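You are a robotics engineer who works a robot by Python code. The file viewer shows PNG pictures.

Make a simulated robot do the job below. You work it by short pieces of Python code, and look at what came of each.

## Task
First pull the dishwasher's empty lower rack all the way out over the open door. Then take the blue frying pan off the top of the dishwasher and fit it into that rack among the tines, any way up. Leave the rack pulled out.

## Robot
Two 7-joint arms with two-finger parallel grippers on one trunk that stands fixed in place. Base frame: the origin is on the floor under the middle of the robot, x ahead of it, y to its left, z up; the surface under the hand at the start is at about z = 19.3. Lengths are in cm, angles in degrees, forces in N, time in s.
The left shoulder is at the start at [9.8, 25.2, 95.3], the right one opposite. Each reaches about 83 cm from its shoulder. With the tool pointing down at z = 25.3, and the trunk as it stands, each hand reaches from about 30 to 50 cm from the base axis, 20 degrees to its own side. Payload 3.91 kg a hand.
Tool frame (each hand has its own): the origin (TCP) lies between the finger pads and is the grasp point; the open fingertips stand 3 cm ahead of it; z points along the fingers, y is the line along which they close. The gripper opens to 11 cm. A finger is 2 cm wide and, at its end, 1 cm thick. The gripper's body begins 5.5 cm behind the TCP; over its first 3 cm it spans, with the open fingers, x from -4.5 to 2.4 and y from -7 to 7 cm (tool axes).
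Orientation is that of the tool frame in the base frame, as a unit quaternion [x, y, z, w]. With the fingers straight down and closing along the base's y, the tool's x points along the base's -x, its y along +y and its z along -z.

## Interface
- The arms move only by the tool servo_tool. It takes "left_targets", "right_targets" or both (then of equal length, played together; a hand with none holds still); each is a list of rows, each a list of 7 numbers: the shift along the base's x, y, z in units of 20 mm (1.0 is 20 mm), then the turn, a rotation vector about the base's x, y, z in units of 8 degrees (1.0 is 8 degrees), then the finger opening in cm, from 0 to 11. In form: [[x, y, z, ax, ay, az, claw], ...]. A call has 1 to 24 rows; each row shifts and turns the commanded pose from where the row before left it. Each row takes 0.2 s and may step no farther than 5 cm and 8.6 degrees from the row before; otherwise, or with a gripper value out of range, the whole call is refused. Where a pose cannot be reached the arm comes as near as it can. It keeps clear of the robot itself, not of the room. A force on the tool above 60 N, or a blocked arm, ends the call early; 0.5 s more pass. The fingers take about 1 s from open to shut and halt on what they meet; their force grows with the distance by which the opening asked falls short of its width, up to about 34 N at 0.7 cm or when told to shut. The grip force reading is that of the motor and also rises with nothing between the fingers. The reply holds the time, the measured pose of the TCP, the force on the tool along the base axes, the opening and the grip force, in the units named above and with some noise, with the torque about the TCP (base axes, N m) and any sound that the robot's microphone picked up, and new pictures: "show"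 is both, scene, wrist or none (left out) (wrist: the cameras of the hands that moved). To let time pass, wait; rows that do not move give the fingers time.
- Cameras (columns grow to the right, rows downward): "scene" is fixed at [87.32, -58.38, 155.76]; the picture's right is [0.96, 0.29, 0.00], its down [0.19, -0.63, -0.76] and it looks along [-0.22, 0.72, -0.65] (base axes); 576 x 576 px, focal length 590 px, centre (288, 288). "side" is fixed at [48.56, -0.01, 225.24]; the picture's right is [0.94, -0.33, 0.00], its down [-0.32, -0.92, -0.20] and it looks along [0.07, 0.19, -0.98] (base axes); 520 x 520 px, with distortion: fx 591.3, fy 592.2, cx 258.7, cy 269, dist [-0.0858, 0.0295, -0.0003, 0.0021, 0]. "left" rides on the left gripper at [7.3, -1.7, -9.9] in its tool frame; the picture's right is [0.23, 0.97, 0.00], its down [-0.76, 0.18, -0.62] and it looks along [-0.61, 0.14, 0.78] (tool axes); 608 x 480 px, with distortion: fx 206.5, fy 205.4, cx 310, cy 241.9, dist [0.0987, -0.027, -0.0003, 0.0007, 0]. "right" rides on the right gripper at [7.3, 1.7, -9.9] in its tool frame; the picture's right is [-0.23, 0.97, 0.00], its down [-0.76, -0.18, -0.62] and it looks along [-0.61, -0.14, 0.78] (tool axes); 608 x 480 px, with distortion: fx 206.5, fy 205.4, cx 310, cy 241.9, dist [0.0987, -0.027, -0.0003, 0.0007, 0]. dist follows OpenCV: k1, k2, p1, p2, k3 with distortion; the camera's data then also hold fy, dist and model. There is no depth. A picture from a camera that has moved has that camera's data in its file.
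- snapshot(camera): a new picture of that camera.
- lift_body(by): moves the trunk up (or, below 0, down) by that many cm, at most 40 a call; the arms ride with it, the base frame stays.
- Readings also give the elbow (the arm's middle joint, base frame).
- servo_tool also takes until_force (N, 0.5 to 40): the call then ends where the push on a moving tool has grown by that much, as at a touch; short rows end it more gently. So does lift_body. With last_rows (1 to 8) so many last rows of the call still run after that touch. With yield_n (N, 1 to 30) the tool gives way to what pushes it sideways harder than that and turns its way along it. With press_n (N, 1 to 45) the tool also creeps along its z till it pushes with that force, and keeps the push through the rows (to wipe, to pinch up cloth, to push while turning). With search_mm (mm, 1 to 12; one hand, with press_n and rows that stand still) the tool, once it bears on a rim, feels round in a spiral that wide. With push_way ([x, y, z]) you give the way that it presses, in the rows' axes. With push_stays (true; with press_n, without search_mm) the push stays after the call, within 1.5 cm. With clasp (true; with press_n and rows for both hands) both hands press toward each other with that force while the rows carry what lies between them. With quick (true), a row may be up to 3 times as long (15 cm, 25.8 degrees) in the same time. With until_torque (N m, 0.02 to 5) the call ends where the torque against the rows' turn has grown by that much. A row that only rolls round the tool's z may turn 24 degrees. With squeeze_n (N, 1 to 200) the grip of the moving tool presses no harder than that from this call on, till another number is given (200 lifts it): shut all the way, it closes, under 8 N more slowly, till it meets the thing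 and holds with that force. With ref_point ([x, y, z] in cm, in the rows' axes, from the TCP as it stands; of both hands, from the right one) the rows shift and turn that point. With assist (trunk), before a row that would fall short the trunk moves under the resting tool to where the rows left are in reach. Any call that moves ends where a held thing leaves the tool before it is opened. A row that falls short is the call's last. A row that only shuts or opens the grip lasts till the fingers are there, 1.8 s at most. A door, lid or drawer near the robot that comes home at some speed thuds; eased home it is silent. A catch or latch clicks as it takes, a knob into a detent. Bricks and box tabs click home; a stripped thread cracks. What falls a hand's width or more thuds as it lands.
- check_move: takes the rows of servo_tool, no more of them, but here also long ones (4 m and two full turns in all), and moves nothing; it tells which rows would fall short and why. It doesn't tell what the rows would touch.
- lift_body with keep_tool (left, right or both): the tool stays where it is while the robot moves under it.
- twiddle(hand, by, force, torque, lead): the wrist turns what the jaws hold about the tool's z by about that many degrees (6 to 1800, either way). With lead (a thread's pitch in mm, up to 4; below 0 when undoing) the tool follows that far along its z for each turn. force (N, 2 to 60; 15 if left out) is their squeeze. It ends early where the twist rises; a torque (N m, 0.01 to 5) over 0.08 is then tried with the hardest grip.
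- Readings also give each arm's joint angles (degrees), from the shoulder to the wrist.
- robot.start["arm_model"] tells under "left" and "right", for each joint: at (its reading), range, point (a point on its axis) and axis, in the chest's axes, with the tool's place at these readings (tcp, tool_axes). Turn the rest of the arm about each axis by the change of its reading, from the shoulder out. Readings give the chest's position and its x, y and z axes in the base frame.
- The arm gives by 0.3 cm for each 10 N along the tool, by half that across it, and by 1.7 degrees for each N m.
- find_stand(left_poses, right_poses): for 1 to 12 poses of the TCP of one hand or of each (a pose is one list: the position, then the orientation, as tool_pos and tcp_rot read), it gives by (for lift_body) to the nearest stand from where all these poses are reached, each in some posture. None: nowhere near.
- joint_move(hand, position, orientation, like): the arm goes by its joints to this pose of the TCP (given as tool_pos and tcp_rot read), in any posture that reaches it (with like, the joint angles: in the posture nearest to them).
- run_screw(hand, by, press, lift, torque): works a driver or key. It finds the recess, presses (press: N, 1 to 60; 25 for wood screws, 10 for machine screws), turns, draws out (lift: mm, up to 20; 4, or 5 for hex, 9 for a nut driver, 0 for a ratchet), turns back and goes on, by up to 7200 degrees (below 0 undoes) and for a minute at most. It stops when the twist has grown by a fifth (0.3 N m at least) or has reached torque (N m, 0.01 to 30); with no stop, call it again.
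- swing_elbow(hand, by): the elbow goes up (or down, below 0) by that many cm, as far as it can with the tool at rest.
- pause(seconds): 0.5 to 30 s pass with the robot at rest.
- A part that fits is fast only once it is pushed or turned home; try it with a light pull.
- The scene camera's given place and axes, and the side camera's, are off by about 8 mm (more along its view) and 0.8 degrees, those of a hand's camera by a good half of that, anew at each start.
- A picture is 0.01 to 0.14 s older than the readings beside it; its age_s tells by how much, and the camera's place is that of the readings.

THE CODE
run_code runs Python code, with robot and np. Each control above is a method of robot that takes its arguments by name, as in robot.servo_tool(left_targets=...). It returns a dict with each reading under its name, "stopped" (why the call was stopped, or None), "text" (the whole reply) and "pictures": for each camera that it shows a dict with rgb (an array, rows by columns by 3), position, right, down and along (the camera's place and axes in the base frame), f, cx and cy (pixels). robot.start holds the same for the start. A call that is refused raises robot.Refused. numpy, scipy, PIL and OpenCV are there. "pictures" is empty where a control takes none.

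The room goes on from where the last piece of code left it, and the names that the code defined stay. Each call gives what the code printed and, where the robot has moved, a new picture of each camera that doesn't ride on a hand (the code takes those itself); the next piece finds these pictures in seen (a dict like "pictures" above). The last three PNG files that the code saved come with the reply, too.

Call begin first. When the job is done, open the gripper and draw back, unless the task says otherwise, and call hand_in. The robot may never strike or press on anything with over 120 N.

Request:
begin()

```text
The code runs in /workdir/runs/start0.
clock: 0.0
left_tool_pos: [36.99, 41.61, 113.24]
left_tcp_rot: [0.0, 1.0, -0.001, 0.0]
left_contact_force: [0.0, 0.2, -0.1]
left_ft_torque: [-0.02, 0.04, 0.0]
left_width: 11.01
left_finger_force: 0.1
left_joint angles: [40.6, 128.1, 32.1, 92.5, 134.7, -115.1, 23.7]
left_elbow: [11.43, 50.43, 117.22]
right_tool_pos: [42.77, -6.1, 111.57]
right_tcp_rot: [0.001, 1.0, 0.0, 0.0]
right_contact_force: [-0.3, 0.1, -0.3]
right_ft_torque: [-0.02, -0.02, 0.03]
right_width: 10.98
right_finger_force: 0.1
right_joint angles: [165.9, 17.0, -76.5, 83.1, -53.6, 115.2, -101.0]
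right_elbow: [34.97, -31.97, 115.79]
trunk travel left (down, up): [-21.2, 30.2]
chest position: [8.24, -0.05, 96.59]
chest axes: [[0.7852, 0.0, -0.6193], [0.0, 1.0, 0.0], [0.6193, 0.0, 0.7852]]
at 0 s; pictures: scene, side
```

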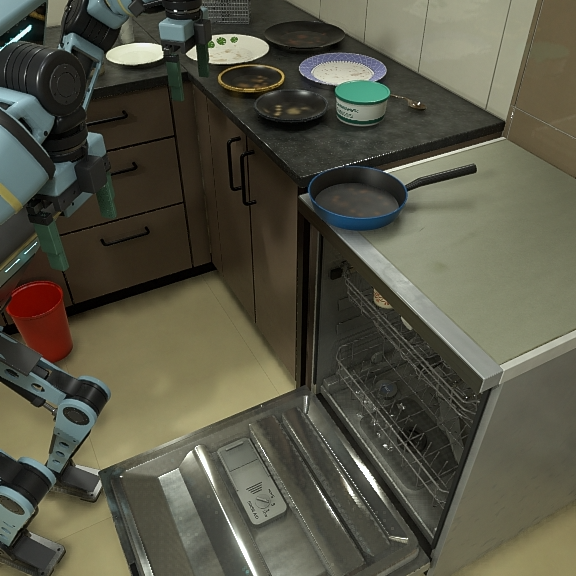

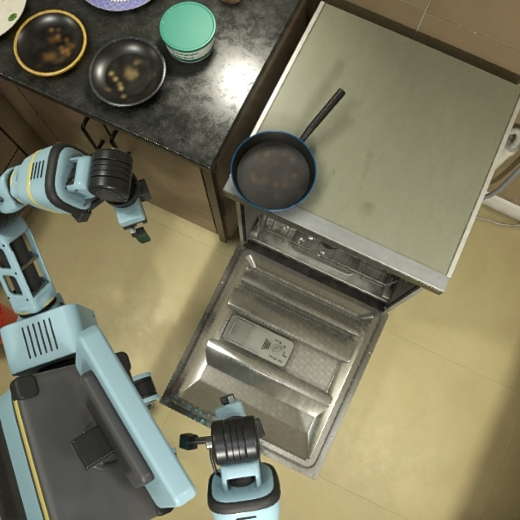

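```python
from PIL import Image
import cv2, json
S=robot.start
print(S.keys())
for k,v in S.items():
    if k not in('pictures','text'): print(k, v)
def save(p,name,scale=2,crop=None):
    im=Image.fromarray(np.asarray(p['rgb']).astype(np.uint8))
    if crop: im=im.crop(crop)
    im=im.resize((int(im.width*scale),int(im.height*scale)),Image.LANCZOS); im.save(name)
for c in S['pictures']:
    print(c,{k:v for k,v in S['pictures'][c].items() if k!='rgb'})
L=robot.snapshot(camera='left'); R=robot.snapshot(camera='right')
print(L.keys())
for r in (L,R):
    for c in r['pictures']:
        print(c,{k:v for k,v in r['pictures'][c].items() if k!='rgb'})
save(S['pictures']['scene'],'scene0.png',2)
save(L['pictures']['left'],'l0.png',2)
save(R['pictures']['right'],'r0.png',2)
```

```text
dict_keys(['stopped', 'text', 'clock', 'left_tool_pos', 'left_tcp_rot', 'left_contact_force', 'left_ft_torque', 'left_width', 'left_finger_force', 'left_joint angles', 'left_elbow', 'right_tool_pos', 'right_tcp_rot', 'right_contact_force', 'right_ft_torque', 'right_width', 'right_finger_force', 'right_joint angles', 'right_elbow', 'trunk travel left (down, up)', 'chest position', 'chest axes', 'pictures', 'arm_model'])
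stopped None
clock 0.0
left_tool_pos [36.99, 41.61, 113.24]
left_tcp_rot [0.0, 1.0, -0.001, 0.0]
left_contact_force [0.0, 0.2, -0.1]
left_ft_torque [-0.02, 0.04, 0.0]
left_width 11.01
left_finger_force 0.1
left_joint angles [40.6, 128.1, 32.1, 92.5, 134.7, -115.1, 23.7]
left_elbow [11.43, 50.43, 117.22]
right_tool_pos [42.77, -6.1, 111.57]
right_tcp_rot [0.001, 1.0, 0.0, 0.0]
right_contact_force [-0.3, 0.1, -0.3]
right_ft_torque [-0.02, -0.02, 0.03]
right_width 10.98
right_finger_force 0.1
right_joint angles [165.9, 17.0, -76.5, 83.1, -53.6, 115.2, -101.0]
right_elbow [34.97, -31.97, 115.79]
trunk travel left (down, up) [-21.2, 30.2]
chest position [8.24, -0.05, 96.59]
chest axes [[0.7852, 0.0, -0.6193], [0.0, 1.0, 0.0], [0.6193, 0.0, 0.7852]]
arm_model {'left': {'at': [40.59, 128.15, 32.14, 92.5, 134.66, -115.13, 23.66], 'range': [[-66.0, 170.0], [-23.0, 147.0], [-147.0, 147.0], [2.0, 144.0], [-164.0, 164.0], [-115.0, 115.0], [-172.0, 172.0]], 'point': [[2.0, 18.2, 0.0], [2.0, 25.2, 0.0], [-2.01, 33.05, 4.68], [-10.26, 50.39, 18.22], [-7.61, 49.14, 28.06], [0.5, 41.56, 45.77], [3.9, 41.56, 41.45]], 'axis': [[0.0, -1.0, 0.0], [0.7593, 0.0, 0.6507], [0.4019, -0.7864, -0.469], [0.8373, 0.523, -0.1595], [-0.3879, 0.3626, -0.8474], [-0.3145, -0.9163, -0.2481], [-0.6196, 0.0001, 0.7849]], 'slides': [False, False, False, False, False, False, False], 'tcp': [12.27, 41.56, 30.85], 'tool_axes': [[-0.7849, -0.0008, -0.6196], [-0.0006, 1.0, -0.0006], [0.6196, -0.0001, -0.7849]]}, 'right': {'at': [165.95, 17.02, -76.54, 83.13, -53.59, 115.17, -100.96], 'range': [[-66.0, 170.0], [-23.0, 147.0], [-147.0, 147.0], [2.0, 144.0], [-164.0, 164.0], [-115.0, 115.0], [-172.0, 172.0]], 'point': [[2.0, -18.2, 0.0], [2.0, -25.2, 0.0], [4.32, -28.12, 9.26], [9.26, -32.15, 31.87], [8.75, -24.62, 38.85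], [6.08, -6.07, 48.07], [9.49, -6.07, 43.75]], 'axis': [[0.0, -1.0, 0.0], [0.9701, 0.0, -0.2428], [0.2322, -0.2927, 0.9276], [-0.96, -0.2227, 0.17], [-0.1279, 0.8882, 0.4412], [-0.7705, 0.1912, -0.6081], [0.6196, 0.0002, -0.7849]], 'slides': [False, False, False, False, False, False, False], 'tcp': [17.85, -6.06, 33.15], 'tool_axes': [[-0.7849, 0.001, -0.6196], [0.0007, 1.0, 0.0008], [0.6196, 0.0002, -0.7849]]}}
scene {'position': array([ 87.32, -58.38, 155.76]), 'right': array([0.9555, 0.2949, 0.    ]), 'down': array([ 0.193 , -0.6253, -0.7561]), 'along': array([-0.223 ,  0.7225, -0.6544]), 'f': 590.3, 'cx': 288.0, 'cy': 288.0, 'age_s': 0.071}
right {'position': array([ 35.47,  -4.33, 121.52]), 'right': array([0.2279, 0.9737, 0.0017]), 'down': array([ 0.7609, -0.1792,  0.6236]), 'along': array([ 0.6075, -0.1408, -0.7817]), 'f': 206.5, 'cx': 310.0, 'cy': 241.9, 'fy': 205.4, 'dist': array([ 0.0987, -0.027 , -0.0003,  0.0007,  0.    ]), 'model': 'radial', 'age_s': 0.031}
left {'position': array([ 29.57,  39.88, 123.12]), 'right': array([-2.273e-01,  9.739e-01,  3.000e-04]), 'down': array([0.7623, 0.1778, 0.6224]), 'along': array([ 0.606 ,  0.1417, -0.7827]), 'f': 206.5, 'cx': 310.0, 'cy': 241.9, 'fy': 205.4, 'dist': array([ 0.0987, -0.027 , -0.0003,  0.0007,  0.    ]), 'model': 'radial', 'age_s': 0.027}
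side {'position': array([ 4.8560e+01, -1.0000e-02,  2.2524e+02]), 'right': array([ 0.9439, -0.3302,  0.    ]), 'down': array([-0.3233, -0.9242, -0.2036]), 'along': array([ 0.0672,  0.1922, -0.9791]), 'f': 591.3, 'cx': 258.7, 'cy': 269.0, 'fy': 592.2, 'dist': array([-0.0858,  0.0295, -0.0003,  0.0021,  0.    ]), 'model': 'radial', 'age_s': 0.089}
dict_keys(['stopped', 'text', 'taken', 'pictures'])
left {'position': array([ 29.57,  39.88, 123.12]), 'right': array([-2.273e-01,  9.739e-01,  3.000e-04]), 'down': array([0.7623, 0.1778, 0.6224]), 'along': array([ 0.606 ,  0.1417, -0.7827]), 'f': 206.5, 'cx': 310.0, 'cy': 241.9, 'fy': 205.4, 'dist': array([ 0.0987, -0.027 , -0.0003,  0.0007,  0.    ]), 'model': 'radial', 'age_s': 0.027}
right {'position': array([ 35.47,  -4.33, 121.52]), 'right': array([0.2279, 0.9737, 0.0017]), 'down': array([ 0.7609, -0.1792,  0.6236]), 'along': array([ 0.6075, -0.1408, -0.7817]), 'f': 206.5, 'cx': 310.0, 'cy': 241.9, 'fy': 205.4, 'dist': array([ 0.0987, -0.027 , -0.0003,  0.0007,  0.    ]), 'model': 'radial', 'age_s': 0.031}
at 0 s; pictures: scene0.png, l0.png, r0.png
```

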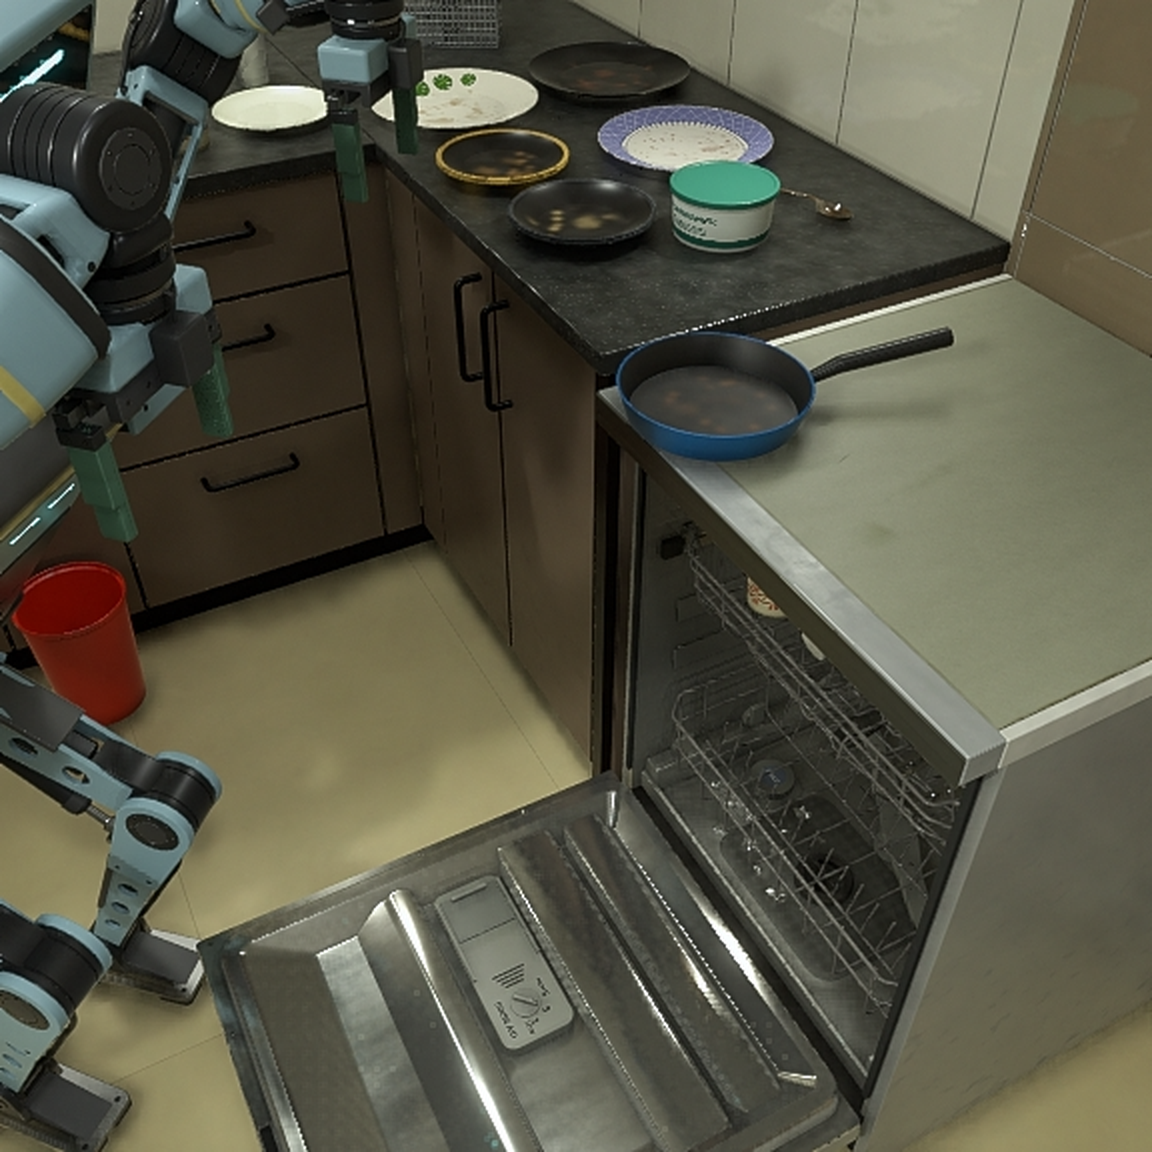

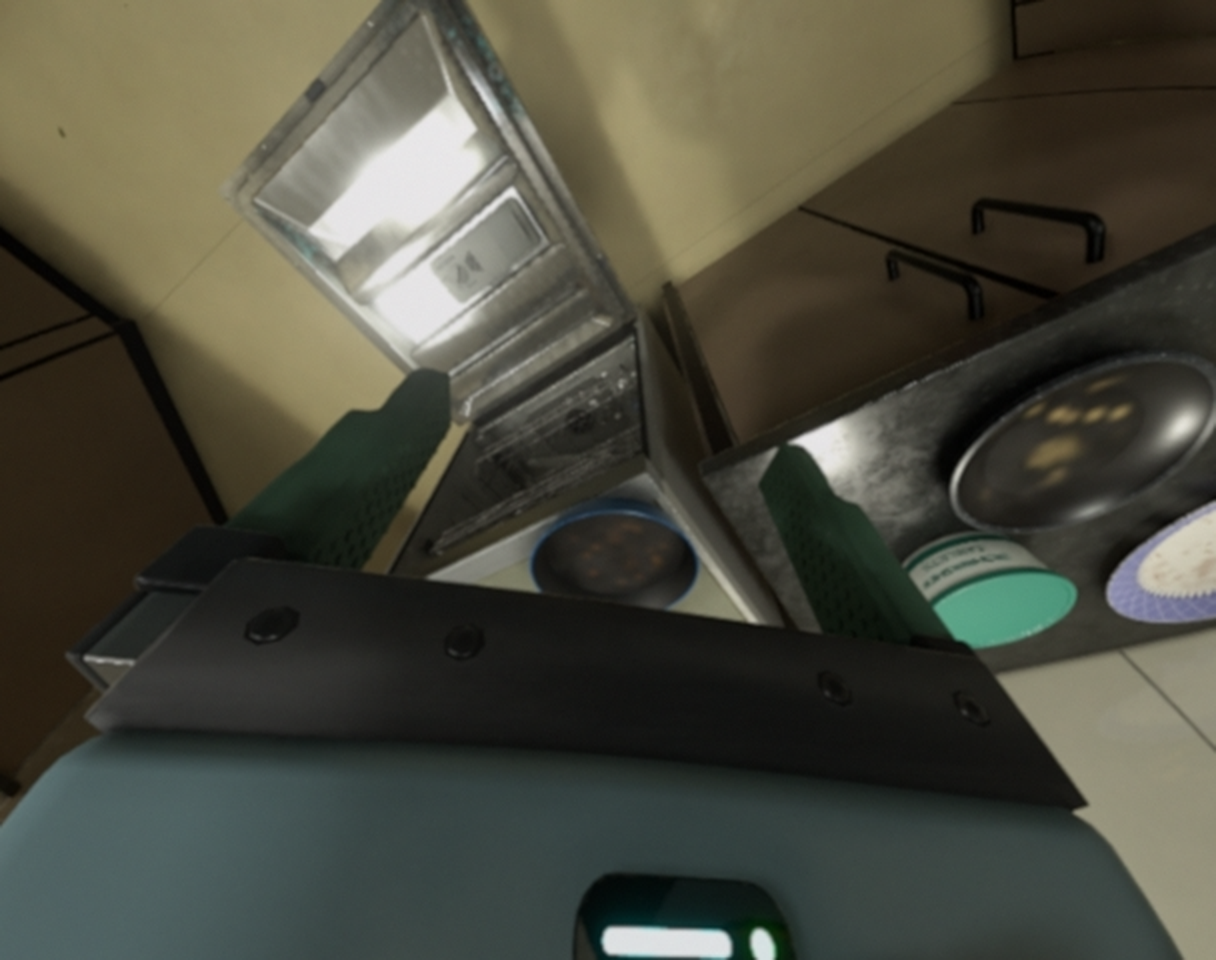

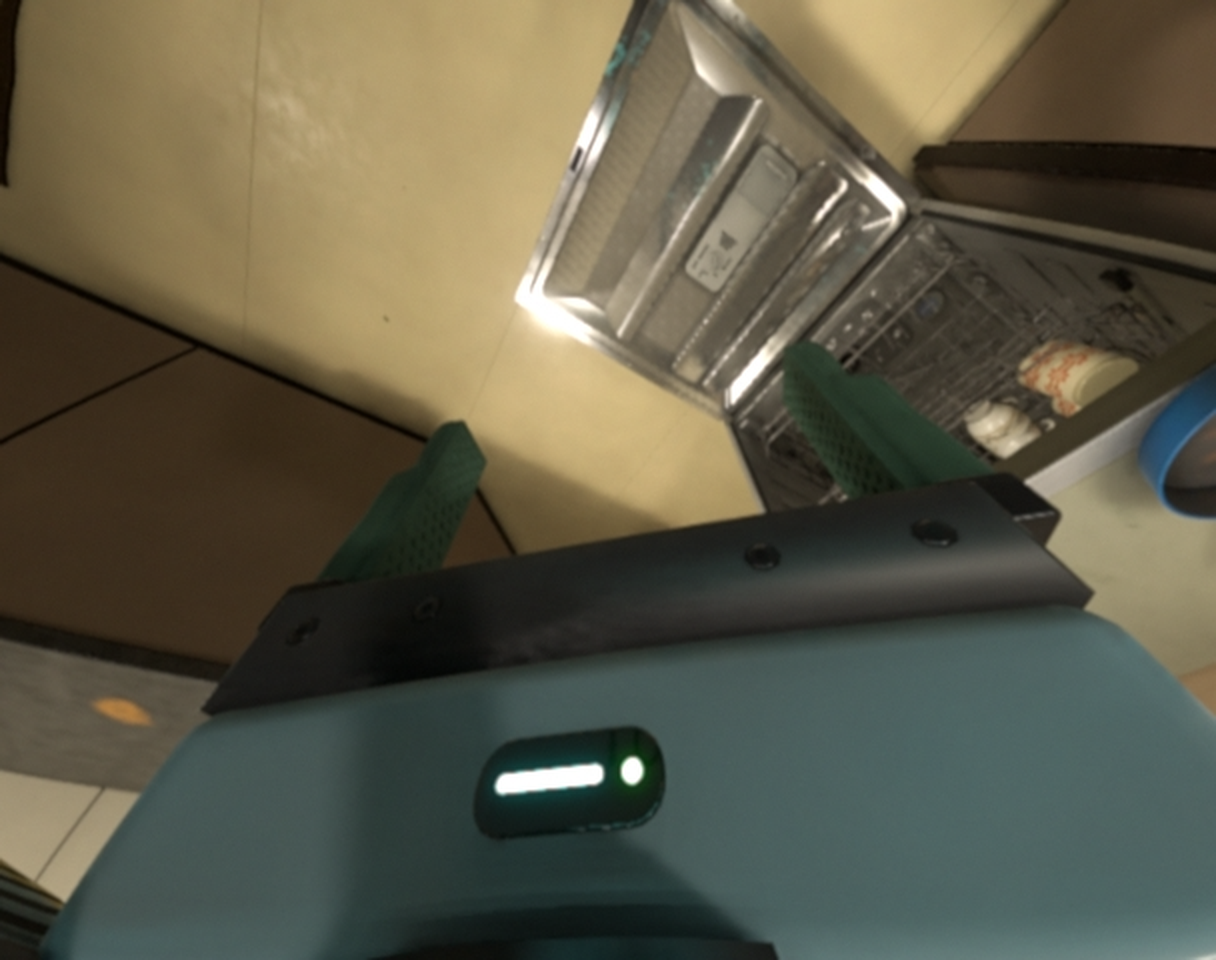

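```python
from scipy.spatial.transform import Rotation as Rot
from PIL import ImageDraw
np.set_printoptions(precision=2,suppress=True,linewidth=160)
def KD(p):
    K=np.array([[p['f'],0,p['cx']],[0,p.get('fy',p['f']),p['cy']],[0,0,1.]])
    D=np.array(p.get('dist',np.zeros(5)),float)
    return K,D
def RM(p): return np.array([p['right'],p['down'],p['along']],float)
def ray(p,u,v):
    K,D=KD(p)
    x=cv2.undistortPointsIter(np.array([[[u,v]]],float),K,D,None,None,(3,100,1e-9))[0,0]
    d=RM(p).T@np.array([x[0],x[1],1.]); return np.array(p['position'],float),d/np.linalg.norm(d)
def proj(p,P):
    P=np.atleast_2d(np.array(P,float))
    K,D=KD(p)
    c=(P-np.array(p['position']))@RM(p).T
    return cv2.projectPoints(c,np.zeros(3),np.zeros(3),K,D)[0][:,0]
def onz(p,u,v,z):
    o,d=ray(p,u,v); return o+d*(z-o[2])/d[2]
def tri(*obs):
    A=np.zeros((3,3));b=np.zeros(3);rs=[]
    for p,u,v in obs:
        o,d=ray(p,u,v);M=np.eye(3)-np.outer(d,d);A+=M;b+=M@o;rs.append((o,M))
    X=np.linalg.solve(A,b)
    return X,[round(float(np.linalg.norm(M@(X-o))),2) for o,M in rs]
def zoom(p,name,crop=None,scale=3,gain=1.0,pts=None,lines=None,step=20):
    a=np.asarray(p['rgb']).astype(float)/255
    a=(a**(1/gain)*255).astype(np.uint8)
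    im=Image.fromarray(a)
    if crop is None: crop=(0,0,im.width,im.height)
    im=im.crop(crop); im=im.resize((int(im.width*scale),int(im.height*scale)),Image.BICUBIC)
    d=ImageDraw.Draw(im)
    f=lambda u,v:((u+0.5-crop[0])*scale,(v+0.5-crop[1])*scale)
    for u in range((crop[0]//step+1)*step,crop[2],step):
        x,_=f(u,0); d.line([x,0,x,8],fill=(255,255,0)); d.text((x+2,8),str(u),fill=(255,255,0))
    for v in range((crop[1]//step+1)*step,crop[3],step):
        _,y=f(0,v); d.line([0,y,8,y],fill=(255,255,0)); d.text((10,y-4),str(v),fill=(255,255,0))
    if pts is not None:
        for i,(u,v) in enumerate(proj(p,pts)):
            x,y=f(u,v); d.ellipse([x-3,y-3,x+3,y+3],outline=(255,0,0)); d.text((x+4,y),str(i),fill=(255,0,0))
    if lines is not None:
        for Ln in lines:
            Ln=np.array(Ln,float)
            P=np.concatenate([np.linspace(Ln[i],Ln[i+1],10) for i in range(len(Ln)-1)])
            d.line([f(u,v) for u,v in proj(p,P)],fill=(0,255,0),width=1)
    im.save(name)
P0=S['pictures']
zoom(P0['side'],'a.png',(140,0,520,490),2.5)
zoom(P0['scene'],'b.png',(280,230,520,576),4,gain=1.5)
```

```text
at 0 s; pictures: a.png, b.png
```

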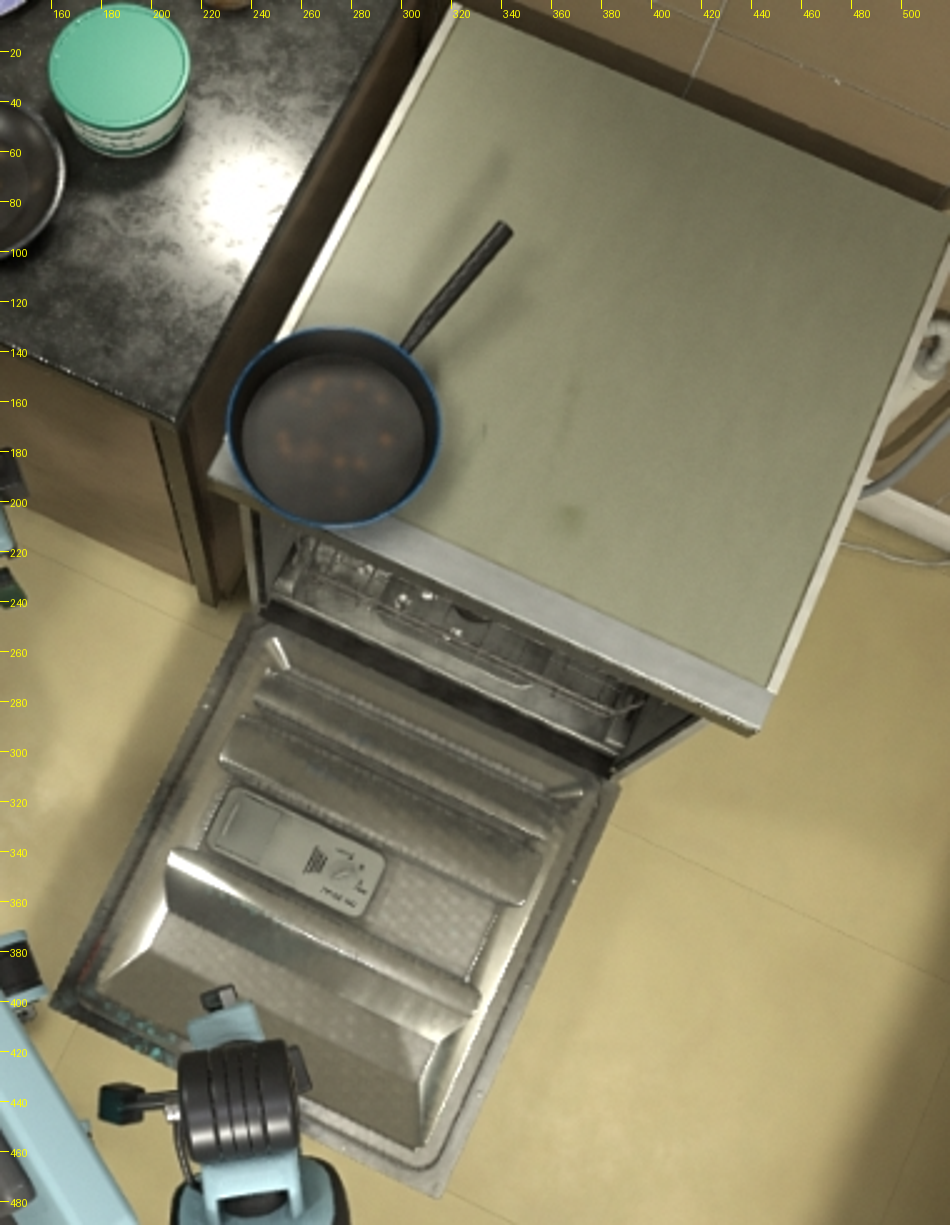

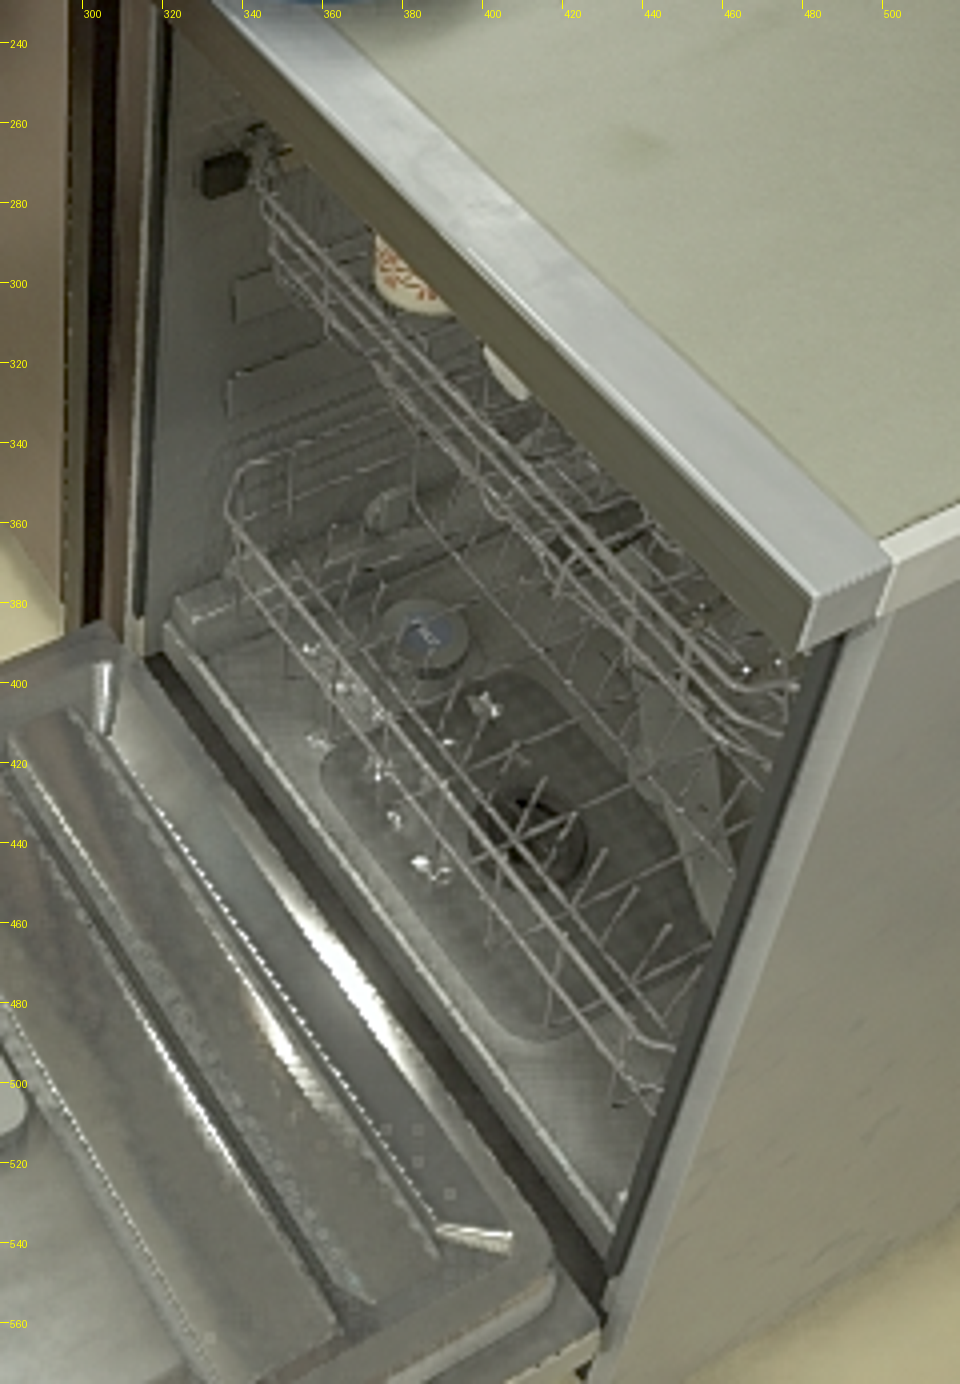

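```python
sc,sd,lc,rc=P0['scene'],P0['side'],P0['left'],P0['right']
print('top FL',tri((sc,298.5,196),(sd,223.5,188.7),(lc,323,228)))
print('top FR',tri((sc,482.7,378.7),(sd,444.3,290.7)))
print('top BL',tri((sc,505,138),(sd,322,1)))
print('door hinge L',tri((sc,304.5,385),(sd,239.5,244.3)))
print('door near L',tri((sc,98.5,471),(sd,159.5,400.7)))
print('door near R',tri((rc,258,148),(sd,315.5,477.5),(lc,110.5,93.5)))
print('door hinge R',tri((sc,430,560),(sd,387,313)))
print('handle end',tri((sc,475.5,168.5),(sd,341.5,89.5)))
print('handle root',tri((sc,407,186.5),(sd,302,139)))
for z in (88,89,90,91,92):
    print(z,onz(sc,358,193,z),onz(sd,273,170,z))
```

```text
top FL (array([56.05, 49.61, 84.66]), [0.78, 0.64, 1.28])
top FR (array([98.5 ,  7.58, 85.58]), [0.09, 0.09])
top BL (array([99.11, 91.97, 85.42]), [0.26, 0.26])
door hinge L (array([58.92, 50.83, 20.5 ]), [0.22, 0.22])
door near L (array([15.39,  8.16, 19.58]), [0.08, 0.08])
door near R (array([ 56.19, -33.39,  19.1 ]), [0.28, 0.94, 0.71])
door hinge R (array([100.32,  10.71,  18.56]), [0.11, 0.11])
handle end (array([92.45, 62.59, 91.34]), [0.2, 0.2])
handle root (array([79.04, 54.16, 89.3 ]), [0.25, 0.25])
88 [69.42 50.77 88.  ] [69.5  49.23 88.  ]
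89 [69.68 49.16 89.  ] [69.35 48.87 89.  ]
90 [69.94 47.55 90.  ] [69.19 48.51 90.  ]
91 [70.21 45.94 91.  ] [69.04 48.15 91.  ]
92 [70.47 44.32 92.  ] [68.89 47.8  92.  ]
at 0 s; pictures: none, as the robot has not moved
```

```python
O=np.array([77.4,28.6,0]); A=np.array([1,1,0])/2**.5; B=np.array([-1,1,0])/2**.5; Z=np.array([0,0,1.])
def W(a,b,z): return O+a*A+b*B+z*Z
def Dv(a,b,z): return a*A+b*B+z*Z
def F(P): P=np.array(P,float)-O; return np.array([P@A,P@B,P[2]])
def Fv(P): P=np.array(P,float); return np.array([P@A,P@B,P[2]])
def ori(z,x):
    z=np.array(z,float);z/=np.linalg.norm(z);x=np.array(x,float);x-=z*(x@z);x/=np.linalg.norm(x)
    return Rot.from_matrix(np.array([x,np.cross(z,x),z]).T)
def pose(p,R): return [float(v) for v in list(p)+list(R.as_quat())]
# rack front wire: intersect
for z in (28,30,32,34,36):
    print(z,F(onz(sc,339,362,z)),F(onz(sc,438,489,z)),F(onz(sd,300,256,z)),F(onz(sd,380,285,z)))
for b in (0,8,15):
  for tilt in (30,45,60):
    for s in (1,-1):
        t=np.radians(tilt); R_=ori(Dv(np.cos(t),0,-np.sin(t)),s*B)
        r=robot.find_stand(left_poses=[pose(W(7,b,33),R_)])
        r2=robot.find_stand(left_poses=[pose(W(a,b,33),R_) for a in (7,-20,-45)])
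        print(b,tilt,s,r['text'][:150],'|',r2['text'][:150])
```

```text
28 [12.23 26.24 28.  ] [ 11.89 -19.08  28.  ] [ 6.55  7.2  28.  ] [  9.21 -21.55  28.  ]
30 [11.19 24.76 30.  ] [ 10.85 -19.86  30.  ] [ 6.07  7.13 30.  ] [  8.7  -21.33  30.  ]
32 [10.15 23.28 32.  ] [  9.81 -20.63  32.  ] [ 5.59  7.06 32.  ] [  8.19 -21.11  32.  ]
34 [ 9.1  21.79 34.  ] [  8.78 -21.4   34.  ] [ 5.11  6.99 34.  ] [  7.69 -20.89  34.  ]
36 [ 8.06 20.31 36.  ] [  7.74 -22.18  36.  ] [ 4.64  6.92 36.  ] [  7.18 -20.67  36.  ]
0 30 1 by: None | by: None
0 30 -1 by: None | by: None
0 45 1 by: None | by: None
0 45 -1 by: None | by: None
0 60 1 by: None | by: None
0 60 -1 by: None | by: None
8 30 1 by: -20.0 | by: None
8 30 -1 by: -20.0 | by: None
8 45 1 by: -20.0 | by: None
8 45 -1 by: -20.0 | by: None
8 60 1 by: -20.0 | by: None
8 60 -1 by: -20.0 | by: -20.0
15 30 1 by: -20.0 | by: None
15 30 -1 by: -20.0 | by: None
15 45 1 by: -20.0 | by: None
15 45 -1 by: -20.0 | by: None
15 60 1 by: -20.0 | by: None
15 60 -1 by: -20.0 | by: -20.0
at 0 s; pictures: scene, side
```

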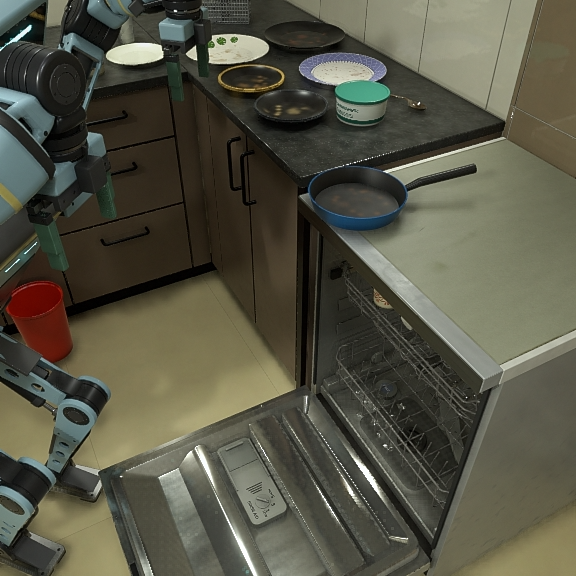

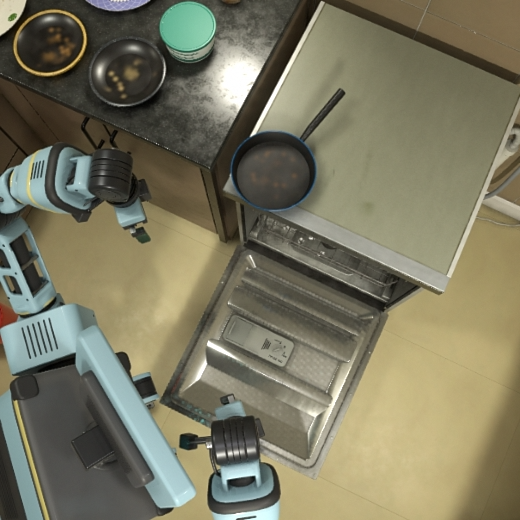

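```python
from scipy.optimize import least_squares
AM=S['arm_model']
st=dict(S)
def upd(r):
    for k,v in r.items():
        if k not in('pictures',): st[k]=v
    return r
def fk(h,q,chest=None):
    m=AM[h]; Rr=np.eye(3); t=np.zeros(3); pts=[]
    for i in range(7):
        p=np.array(m['point'][i]); ax=np.array(m['axis'][i]); ax=ax/np.linalg.norm(ax)
        pts.append(Rr@p+t)
        Ri=Rot.from_rotvec(ax*np.radians(q[i]-m['at'][i])).as_matrix()
        t=Rr@(p-Ri@p)+t; Rr=Rr@Ri
    tcp=Rr@np.array(m['tcp'])+t; T=Rr@np.array(m['tool_axes']).T
    cp,ca=chest if chest else (st['chest position'],st['chest axes'])
    C=np.array(ca).T; cp=np.array(cp)
    return C@tcp+cp, Rot.from_matrix(C@T), np.array(pts)@C.T+cp
def ik(h,p,R,q0,chest=None,w=0.002):
    lo,hi=np.array(AM[h]['range']).T; q0=np.clip(np.array(q0,float),lo+.01,hi-.01)
    def f(q):
        a,b,_=fk(h,q,chest)
        return np.r_[a-p,(b*R.inv()).as_rotvec()*30,w*(q-q0)]
    s=least_squares(f,q0,bounds=(lo,hi),max_nfev=60)
    return s.x,np.linalg.norm(s.fun[:6])
def cur(h): return np.array(st[h+'_tool_pos'],float),Rot.from_quat(st[h+'_tcp_rot'])
for h in('left','right'):
    a,b,pts=fk(h,st[h+'_joint angles']); print(a,b.as_quat(),pts)
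grip={'left':11,'right':11}
def rows_to(h,wps,step=3.0,rstep=6.0,start=None):
    p,R=start if start else cur(h); rows=[]
    for wp in wps:
        p2=p if wp[0] is None else np.array(wp[0],float); R2=R if wp[1] is None else wp[1]
        g=wp[2] if len(wp)>2 else grip[h]
        d=p2-p; rv=np.degrees((R2*R.inv()).as_rotvec())
        n=int(max(1,np.ceil(np.linalg.norm(d)/step),np.ceil(np.linalg.norm(rv)/rstep)))
        rows+=[[float(v) for v in list(d/n/2)+list(rv/n/8)+[g]] for _ in range(n)]
        p,R=p2,R2
    return rows
def rep(h):
    p,R=cur(h); M=R.as_matrix()
    print(h,'t',st['clock'],'abz',F(p),'z',Fv(M[:,2]),'x',Fv(M[:,0]),'F(abz)',Fv(st[h+'_contact_force']),'T',Fv(st[h+'_ft_torque']),'w',st[h+'_width'],st[h+'_finger_force'],'\n   q',st[h+'_joint angles'],'elb',F(st[h+'_elbow']),'stopped',st['stopped'])
def chk(h,wps,step=3.0,rstep=6.0):
    rows=rows_to(h,wps,step,rstep)
    if len(rows)>24: rows=rows_to(h,wps,100,170)
    r=robot.check_move(**{h+'_targets':rows}); print(r['text']); return r
def go(h,wps,step=3.0,rstep=6.0,verbose=False,**kw):
    rows=rows_to(h,wps,step,rstep)
    for i in range(0,len(rows),24):
        r=upd(robot.servo_tool(**{h+'_targets':rows[i:i+24]},**kw))
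        if r['stopped'] or verbose: print(r['text'])
        else:
            ex=[l for l in r['text'].split('\n') if not l.startswith(('left_','right_','clock','chest','trunk'))]
            if ex: print(ex)
        if r['stopped']: break
    grip[h]=rows[-1][6]
    rep(h); return r
def snap(c): return robot.snapshot(camera=c)['pictures'][c]
def tilt(t,s=-1,yaw=0):
    t=np.radians(t); return Rot.from_rotvec(Z*np.radians(yaw))*ori(Dv(np.cos(t),0,-np.sin(t)),s*B)
rng=np.random.default_rng(0)
def postures(h,p,R,n=25,chest=None):
    lo,hi=np.array(AM[h]['range']).T; out=[]
    for i in range(n):
        q,e=ik(h,p,R,lo+(hi-lo)*rng.uniform(.1,.9,7),chest)
        if e<0.3: out.append(q)
    out.sort(key=lambda q:q[2])
    for q in out: print(np.round(q),'elb',F(fk(h,q,chest)[2][3]),'margin',np.round(min((q-lo).min(),(hi-q).min())))
    return out
for s in (-1,1):
    print(s); postures('left',W(-28,15,60),tilt(55,s),16)
```

```text
[ 36.98  41.52 113.19] [-0.  1. -0.  0.] [[  9.81  18.15  95.35]
 [  9.81  25.15  95.35]
 [  9.56  33.01 101.5 ]
 [ 11.47  50.36 117.23]
 [ 19.64  49.12 123.31]
 [ 36.99  41.55 132.19]
 [ 36.98  41.54 126.7 ]]
[ 42.79  -6.1  111.56] [ 0.  1.  0. -0.] [[  9.81 -18.25  95.35]
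 [  9.81 -25.25  95.35]
 [ 17.37 -28.17 101.18]
 [ 35.27 -32.19 115.86]
 [ 39.19 -24.66 121.66]
 [ 42.81  -6.12 130.56]
 [ 42.8   -6.12 125.06]]
-1
[  82.   34.  -76.  118.   19. -112. -155.] elb [-24.1   42.07  74.78] margin 3.0
[  78.   33.  -72.  118. -164.  114.   22.] elb [-25.14  42.56  73.45] margin 0.0
[  78.   33.  -72.  118. -164.  114.   22.] elb [-25.14  42.56  73.45] margin 0.0
[  78.   33.  -72.  118. -164.  114.   22.] elb [-25.14  42.56  73.45] margin 0.0
[  78.   33.  -72.  118. -164.  114.   22.] elb [-25.14  42.56  73.45] margin 0.0
[  78.   33.  -71.  118.   16. -114. -159.] elb [-25.31  42.61  73.26] margin 1.0
[  72.   31.  -64.  118.    9. -115. -166.] elb [-27.45  43.29  70.99] margin 0.0
[  52.   16.  -40.  118.  -15. -114.  167.] elb [-38.15  43.69  64.24] margin 1.0
[ 51.  16. -39. 118. 164. 114. -14.] elb [-38.48  43.66  64.11] margin 0.0
[ 43.   4. -28. 118. 151. 108. -29.] elb [-45.72  42.08  62.4 ] margin 7.0
[ 34. -23. -10. 118. 131.  88. -53.] elb [-59.39  35.42  64.79] margin 0.0
[ 34. -23. -10. 118. -49. -88. 127.] elb [-59.38  35.41  64.79] margin 0.0
1
[ 133.   21. -134.  118.   53.  -82.   65.] elb [-20.7   29.71  95.69] margin 13.0
[  92.   35.  -87.  118.   27. -109.   34.] elb [-21.87  40.59  78.33] margin 6.0
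[  72.   31.  -64.  118.   10. -115.   14.] elb [-27.43  43.29  71.01] margin 0.0
[  55.   20.  -45.  118.  -10. -115.   -7.] elb [-35.39  43.94  65.44] margin 0.0
[  50.   14.  -38.  118.  -18. -113.  -16.] elb [-39.51  43.51  63.75] margin 2.0
[ 38.  -9. -19. 118. -40. -99. -42.] elb [-52.93  39.24  62.61] margin 14.0
[ 35. -19. -13. 118. -46. -92. -49.] elb [-57.54  36.66  63.92] margin 4.0
[ 34. -23. -10. 118. 131.  88. 127.] elb [-59.4   35.42  64.79] margin 0.0
[ 34. -23. -10. 118. 131.  88. 127.] elb [-59.4   35.42  64.79] margin 0.0
at 0 s; pictures: none, as the robot has not moved
```

```python
r=upd(robot.lift_body(by=-10)); print(r['text'])
```

```text
clock: 1.8
left_tool_pos: [36.92, 41.48, 103.39]
left_tcp_rot: [0.0, 1.0, 0.0, 0.002]
left_contact_force: [-0.3, -0.1, 0.0]
left_ft_torque: [-0.01, 0.02, 0.02]
left_width: 11.01
left_finger_force: 0.0
left_joint angles: [54.8, 130.4, 24.9, 95.1, 138.3, -115.0, 22.1]
left_elbow: [11.38, 49.79, 107.19]
right_tool_pos: [45.19, -6.05, 99.27]
right_tcp_rot: [0.001, 1.0, 0.0, -0.025]
right_contact_force: [0.4, 0.0, -0.6]
right_ft_torque: [-0.02, -0.01, 0.02]
right_width: 10.98
right_finger_force: 0.1
right_joint angles: [169.3, 17.4, -75.5, 85.2, -52.2, 115.1, -98.6]
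right_elbow: [39.08, -32.43, 104.08]
trunk travel left (down, up): [-11.2, 40.2]
chest position: [11.32, -0.03, 86.04]
chest axes: [[0.7183, 0.0001, -0.6957], [0.0, 1.0, 0.0001], [0.6957, 0.0, 0.7183]]
the right hand was carried 2.4 cm aside
at 2 s; pictures: scene, side
```

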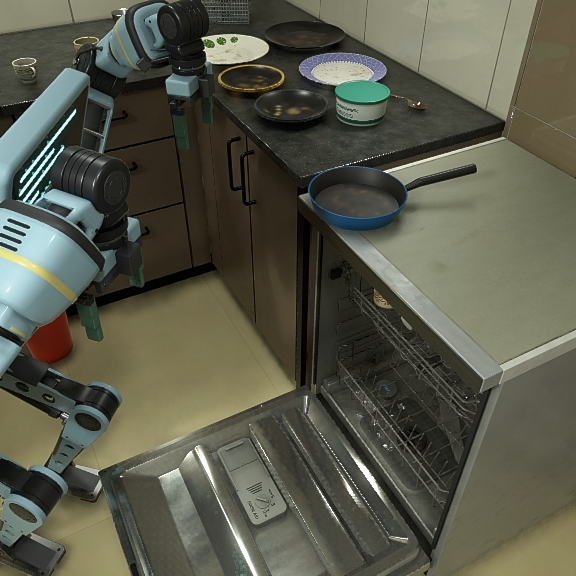

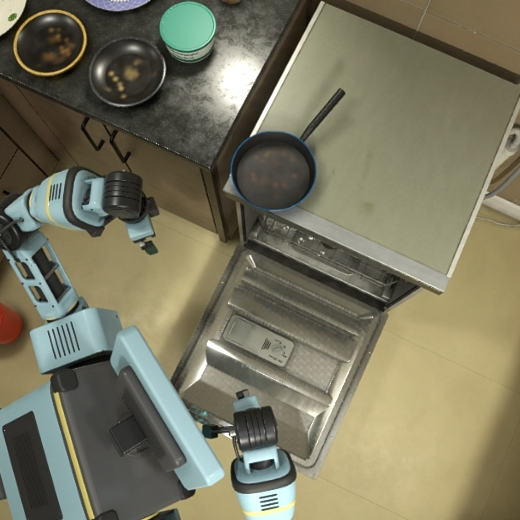

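```python
def chest_at(x,z,pit):
    c,s=np.cos(np.radians(pit)),np.sin(np.radians(pit)); return ([x,0,z],[[c,0,-s],[0,1,0],[s,0,c]])
CL=chest_at(14.5,74.3,50.5)
for y in (8,12,16):
    o,d=ray(seen['scene'],97,404); P=o+d*(y-o[1])/d[1]; print('knee',P,F(P))
for s in(-1,1):
  for a in (7,-20,-45):
    print('s',s,'a',a); postures('left',W(a,12,33),tilt(55,s),10,CL)
```

```text
knee [22.25  8.   50.04] [-53.56  24.43  50.04]
knee [18.33 12.   43.67] [-53.51  30.03  43.67]
knee [14.41 16.   37.3 ] [-53.45  35.63  37.3 ]
s -1 a 7
[ 122.   41. -103.   67. -135.   58.    5.] elb [-14.16  37.03  63.44] margin 29.0
[ 113.   41.  -86.   67. -142.   63.   -1.] elb [-15.05  38.22  60.45] margin 22.0
[102.  39. -66.  67.  29. -68. 171.] elb [-16.78  38.85  56.66] margin 1.0
[ 92.  33. -43.  67.  16. -72. 159.] elb [-19.66  38.25  52.37] margin 13.0
[ 86.  26. -25.  67.   5. -74. 149.] elb [-22.58  36.55  49.35] margin 23.0
[ 84.   1.  17.  67. -26. -69. 121.] elb [-30.55  27.42  46.5 ] margin 24.0
[ 87.  -8.  31.  67. 143.  64. -68.] elb [-32.52  23.54  47.76] margin 15.0
[ 88.  -9.  33.  67. -38. -63. 111.] elb [-32.67  23.15  47.96] margin 14.0
[ -42.  147.   42.   67. -119.   45.   18.] elb [-13.91  32.36  69.51] margin 0.0
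[ 95. -16.  50.  67. 132.  56. -78.] elb [-33.84  19.25  50.65] margin 7.0
s -1 a -20
[ 131.   31. -125.  112.   41.  -84. -126.] elb [-14.69  31.35  66.32] margin 22.0
[ 112.   38. -101.  112. -151.   95.   39.] elb [-15.94  37.02  58.73] margin 13.0
[  91.   38.  -75.  112. -164.  102.   22.] elb [-19.94  40.68  51.82] margin 0.0
[  64.   23.  -40.  112.   -9. -104.  172.] elb [-31.4   42.29  42.71] margin 0.0
[  64.   23.  -40.  112.   -9. -104.  172.] elb [-31.4   42.29  42.71] margin 0.0
[ 59.  17. -33. 112. 164. 102. -16.] elb [-35.21  41.65  41.13] margin 0.0
[ 47. -23.  -1. 112. -45. -79. 126.] elb [-54.29  31.03  42.02] margin 0.0
[ 47. -23.  -1. 112. -45. -79. 126.] elb [-54.29  31.03  42.02] margin 0.0
[ -52.  147.   58.  112. -141.   87.   52.] elb [-14.66  32.45  65.05] margin 0.0
s -1 a -45
[ 131.  -12. -133.  116. -117.   94.   94.] elb [-30.11  12.66  65.53] margin 11.0
[ 44.  -0. -59. 116. 135. 115.  -4.] elb [-49.54  40.83  39.53] margin 0.0
[  40.   -3.  -56.  116.  -49. -111.  172.] elb [-52.08  41.37  39.9 ] margin 0.0
[  32.   -8.  -50.  116.  -56. -103.  166.] elb [-56.88  41.94  41.17] margin 6.0
[ 17. -23. -40. 116. -69. -84. 156.] elb [-66.58  40.87  46.44] margin 0.0
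[ 17. -23. -40. 116. -69. -84. 156.] elb [-66.58  40.87  46.44] margin 0.0
[ 17. -23. -40. 116. 111.  84. -24.] elb [-66.59  40.88  46.45] margin 0.0
[ 17. -23. -40. 116. 111.  84. -24.] elb [-66.59  40.88  46.45] margin 0.0
[ 17. -23. -40. 116. 111.  84. -24.] elb [-66.59  40.89  46.45] margin 0.0
s 1 a 7
[108.  41. -76.  67.  34. -65.  -5.] elb [-15.8   38.64  58.63] margin 50.0
[ 96.  37. -54.  67.  22. -70. -15.] elb [-18.13  38.75  54.45] margin 45.0
[  91.   33.  -43.   67. -164.   72.  159.] elb [-19.7   38.26  52.32] margin 0.0
[ 86.  26. -26.  67.   5. -74. -30.] elb [-22.5   36.61  49.42] margin 41.0
[ 83.  19. -13.  67.  -4. -74. -39.] elb [-25.03  34.48  47.6 ] margin 41.0
[-42. 147.  42.  67.  61. -45.  18.] elb [-13.91  32.36  69.49] margin 0.0
[-43. 146.  45.  67.  60. -46.  17.] elb [-13.82  32.91  68.99] margin 1.0
[-65. 139.  90.  67.  40. -62.   0.] elb [-14.84  38.02  61.05] margin 1.0
[125. -21. 108.  67. 101.  28.  81.] elb [-31.15  12.84  63.05] margin 2.0
s 1 a -20
[ 111.   38. -100.  112.   29.  -96.   38.] elb [-16.01  37.13  58.53] margin 19.0
[  73.   30.  -52.  112.    1. -105.    4.] elb [-26.41  42.4   45.7 ] margin 10.0
[  69.   27.  -47.  112.   -3. -105.   -1.] elb [-28.41  42.47  44.36] margin 10.0
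[  60.   18.  -34.  112.  -15. -103.  -15.] elb [-34.47  41.81  41.39] margin 12.0
[ 54.   8. -24. 112. -24. -98. -27.] elb [-40.36  40.05  39.83] margin 17.0
[ 52.   2. -20. 112. -29. -96. -32.] elb [-43.19  38.83  39.54] margin 19.0
[ 47. -23.  -1. 112. 135.  79. 126.] elb [-54.3   31.05  42.01] margin 0.0
[ -52.  147.   58.  112. -141.   87. -128.] elb [-14.66  32.45  65.05] margin 0.0
[-52. 147.  59. 112.  39. -87.  52.] elb [-14.66  32.46  65.01] margin 0.0
s 1 a -45
[  44.   -0.  -59.  116.  -45. -115.   -4.] elb [-49.55  40.82  39.53] margin 0.0
[  44.   -0.  -59.  116.  -45. -115.   -4.] elb [-49.55  40.82  39.53] margin 0.0
[  43.   -1.  -59.  116.  -45. -114.   -5.] elb [-50.02  40.93  39.58] margin 1.0
[ 17. -23. -40. 116. -69. -84. -24.] elb [-66.58  40.88  46.45] margin 0.0
[ 17. -23. -40. 116. -69. -84. -24.] elb [-66.58  40.88  46.45] margin 0.0
[ 17. -23. -40. 116. -69. -84. -24.] elb [-66.58  40.88  46.45] margin 0.0
[ 17. -23. -40. 116. 111.  84. 156.] elb [-66.6   40.89  46.45] margin 0.0
at 2 s; pictures: none, as the robot has not moved
```

```python
def sweep(h,q1,n=8):
    q0=np.array(st[h+'_joint angles'])
    for t in np.linspace(0,1,n+1):
        p,R_,pts=fk(h,q0+(q1-q0)*t); print(round(t,2),'tcp',F(p),'wrist',F(pts[5]),'elb',F(pts[3]),'z',Fv(R_.as_matrix()[:,2]))
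pv=W(-18,12,55); Rv=tilt(45,1)
q1,e=ik('left',pv,Rv,[80,35,-60,110,10,-100,10]); print(q1,e); sweep('left',q1)
print(F(st['right_tool_pos']))
```

```text
[  85.08   34.82  -62.02  116.17    7.23 -114.18    7.28] 0.00017970079330990844
0.0 tcp [-19.5   37.72 103.39] wrist [-19.55  37.75 122.39] elb [-31.86  61.7  107.3 ] z [ 0. -0. -1.]
0.12 tcp [-12.28  43.01  95.7 ] wrist [-12.44  42.   114.68] elb [-28.61  64.66 101.35] z [ 0.01  0.05 -1.  ]
0.25 tcp [-7.44 46.12 86.4 ] wrist [ -7.39  43.42 105.21] elb [-25.72  65.93  94.72] z [-0.    0.14 -0.99]
0.38 tcp [-4.78 46.41 76.74] wrist [-4.83 41.78 95.17] elb [-23.29  65.41  87.85] z [ 0.    0.24 -0.97]
0.5 tcp [-3.98 43.73 67.87] wrist [-5.04 37.37 85.75] elb [-21.46  63.11  81.19] z [ 0.06  0.33 -0.94]
0.62 tcp [-4.8  38.28 60.72] wrist [-8.09 30.99 77.95] elb [-20.32  59.19  75.16] z [ 0.17  0.38 -0.91]
0.75 tcp [-7.24 30.55 55.93] wrist [-13.84  23.79  72.42] elb [-20.    53.95  70.1 ] z [ 0.35  0.36 -0.87]
0.88 tcp [-11.54  21.39  53.97] wrist [-21.85  17.07  69.34] elb [-20.58  47.76  66.28] z [ 0.54  0.23 -0.81]
1.0 tcp [-18.  12.  55.] wrist [-31.44  11.99  68.44] elb [-22.1   41.05  63.81] z [ 0.71 -0.   -0.71]
[-47.28  -1.73  99.27]
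at 2 s; pictures: none, as the robot has not moved
```

```python
chk('left',[(W(-20,22,85),tilt(80,1,20)),(W(-18,14,60),tilt(55,1))])
q=np.array(st['left_joint angles'])
for p_,R_,like in [(W(-20,25,88),tilt(80,1,20),[80,100,-20,105,90,-110,20]),(W(-20,20,75),tilt(70,1,10),[100,60,-60,110,50,-110,20]),(W(-17,14,58),tilt(55,1),[95,40,-70,110,20,-105,20])]:
    q1,e=ik('left',p_,R_,like); print(q1,e)
```

```text
every row is in reach
[ 168.     61.18  -88.62  117.03  111.05 -115.     32.91] 0.0029176128520214777
[ 133.37   55.43  -72.83  127.64   82.76 -115.     32.6 ] 0.001090315065030207
[  96.91   43.81  -66.67  119.96   31.12 -110.93   14.51] 0.0001841949281463071
at 2 s; pictures: scene, side
```

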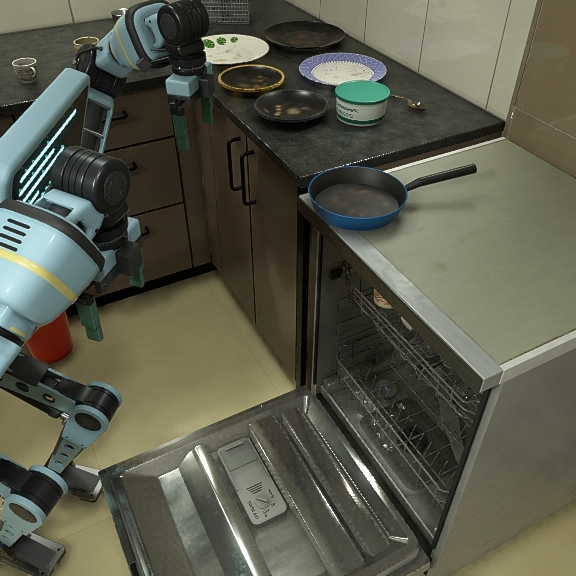

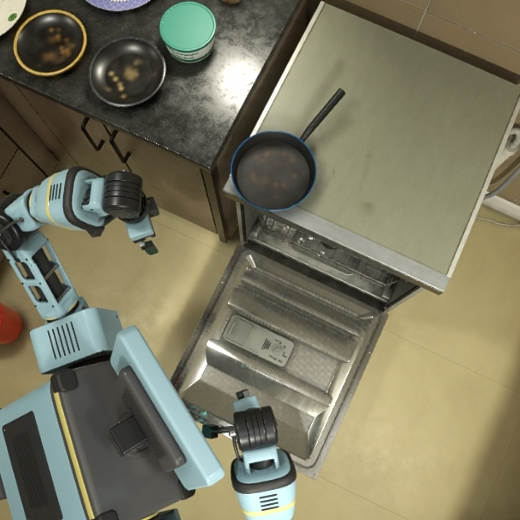

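```python
go('left',[(W(-20,22,85),tilt(80,1,20))])
go('left',[(W(-18,14,60),tilt(55,1))])
V1=snap('left'); zoom(V1,'a.png',scale=2,gain=1.3)
```

```text
["left joints allow a turn about the tool's z of: [200.0, -160.0]"]
left t 3.9 abz [-19.9   22.22  84.78] z [ 0.16  0.07 -0.98] x [-0.34  0.94  0.01] F(abz) [0.14 0.42 0.8 ] T [-0.01  0.02  0.01] w 11.01 0.0 
   q [25.5, 135.6, 36.5, 117.0, 123.1, -83.1, 21.5] elb [-25.04  51.54 107.13] stopped None
["left joints allow a turn about the tool's z of: [220.0, -140.0]"]
left t 6.3 abz [-17.95  13.83  60.04] z [ 0.57 -0.   -0.82] x [-0.01  1.   -0.  ] F(abz) [0.35 0.49 0.5 ] T [-0.01 -0.01  0.01] w 11.01 0.2 
   q [-34.2, 140.1, 57.6, 121.3, 57.0, -86.6, 42.6] elb [-15.25  38.15  89.07] stopped None
at 6 s; pictures: scene, side, a.png
```

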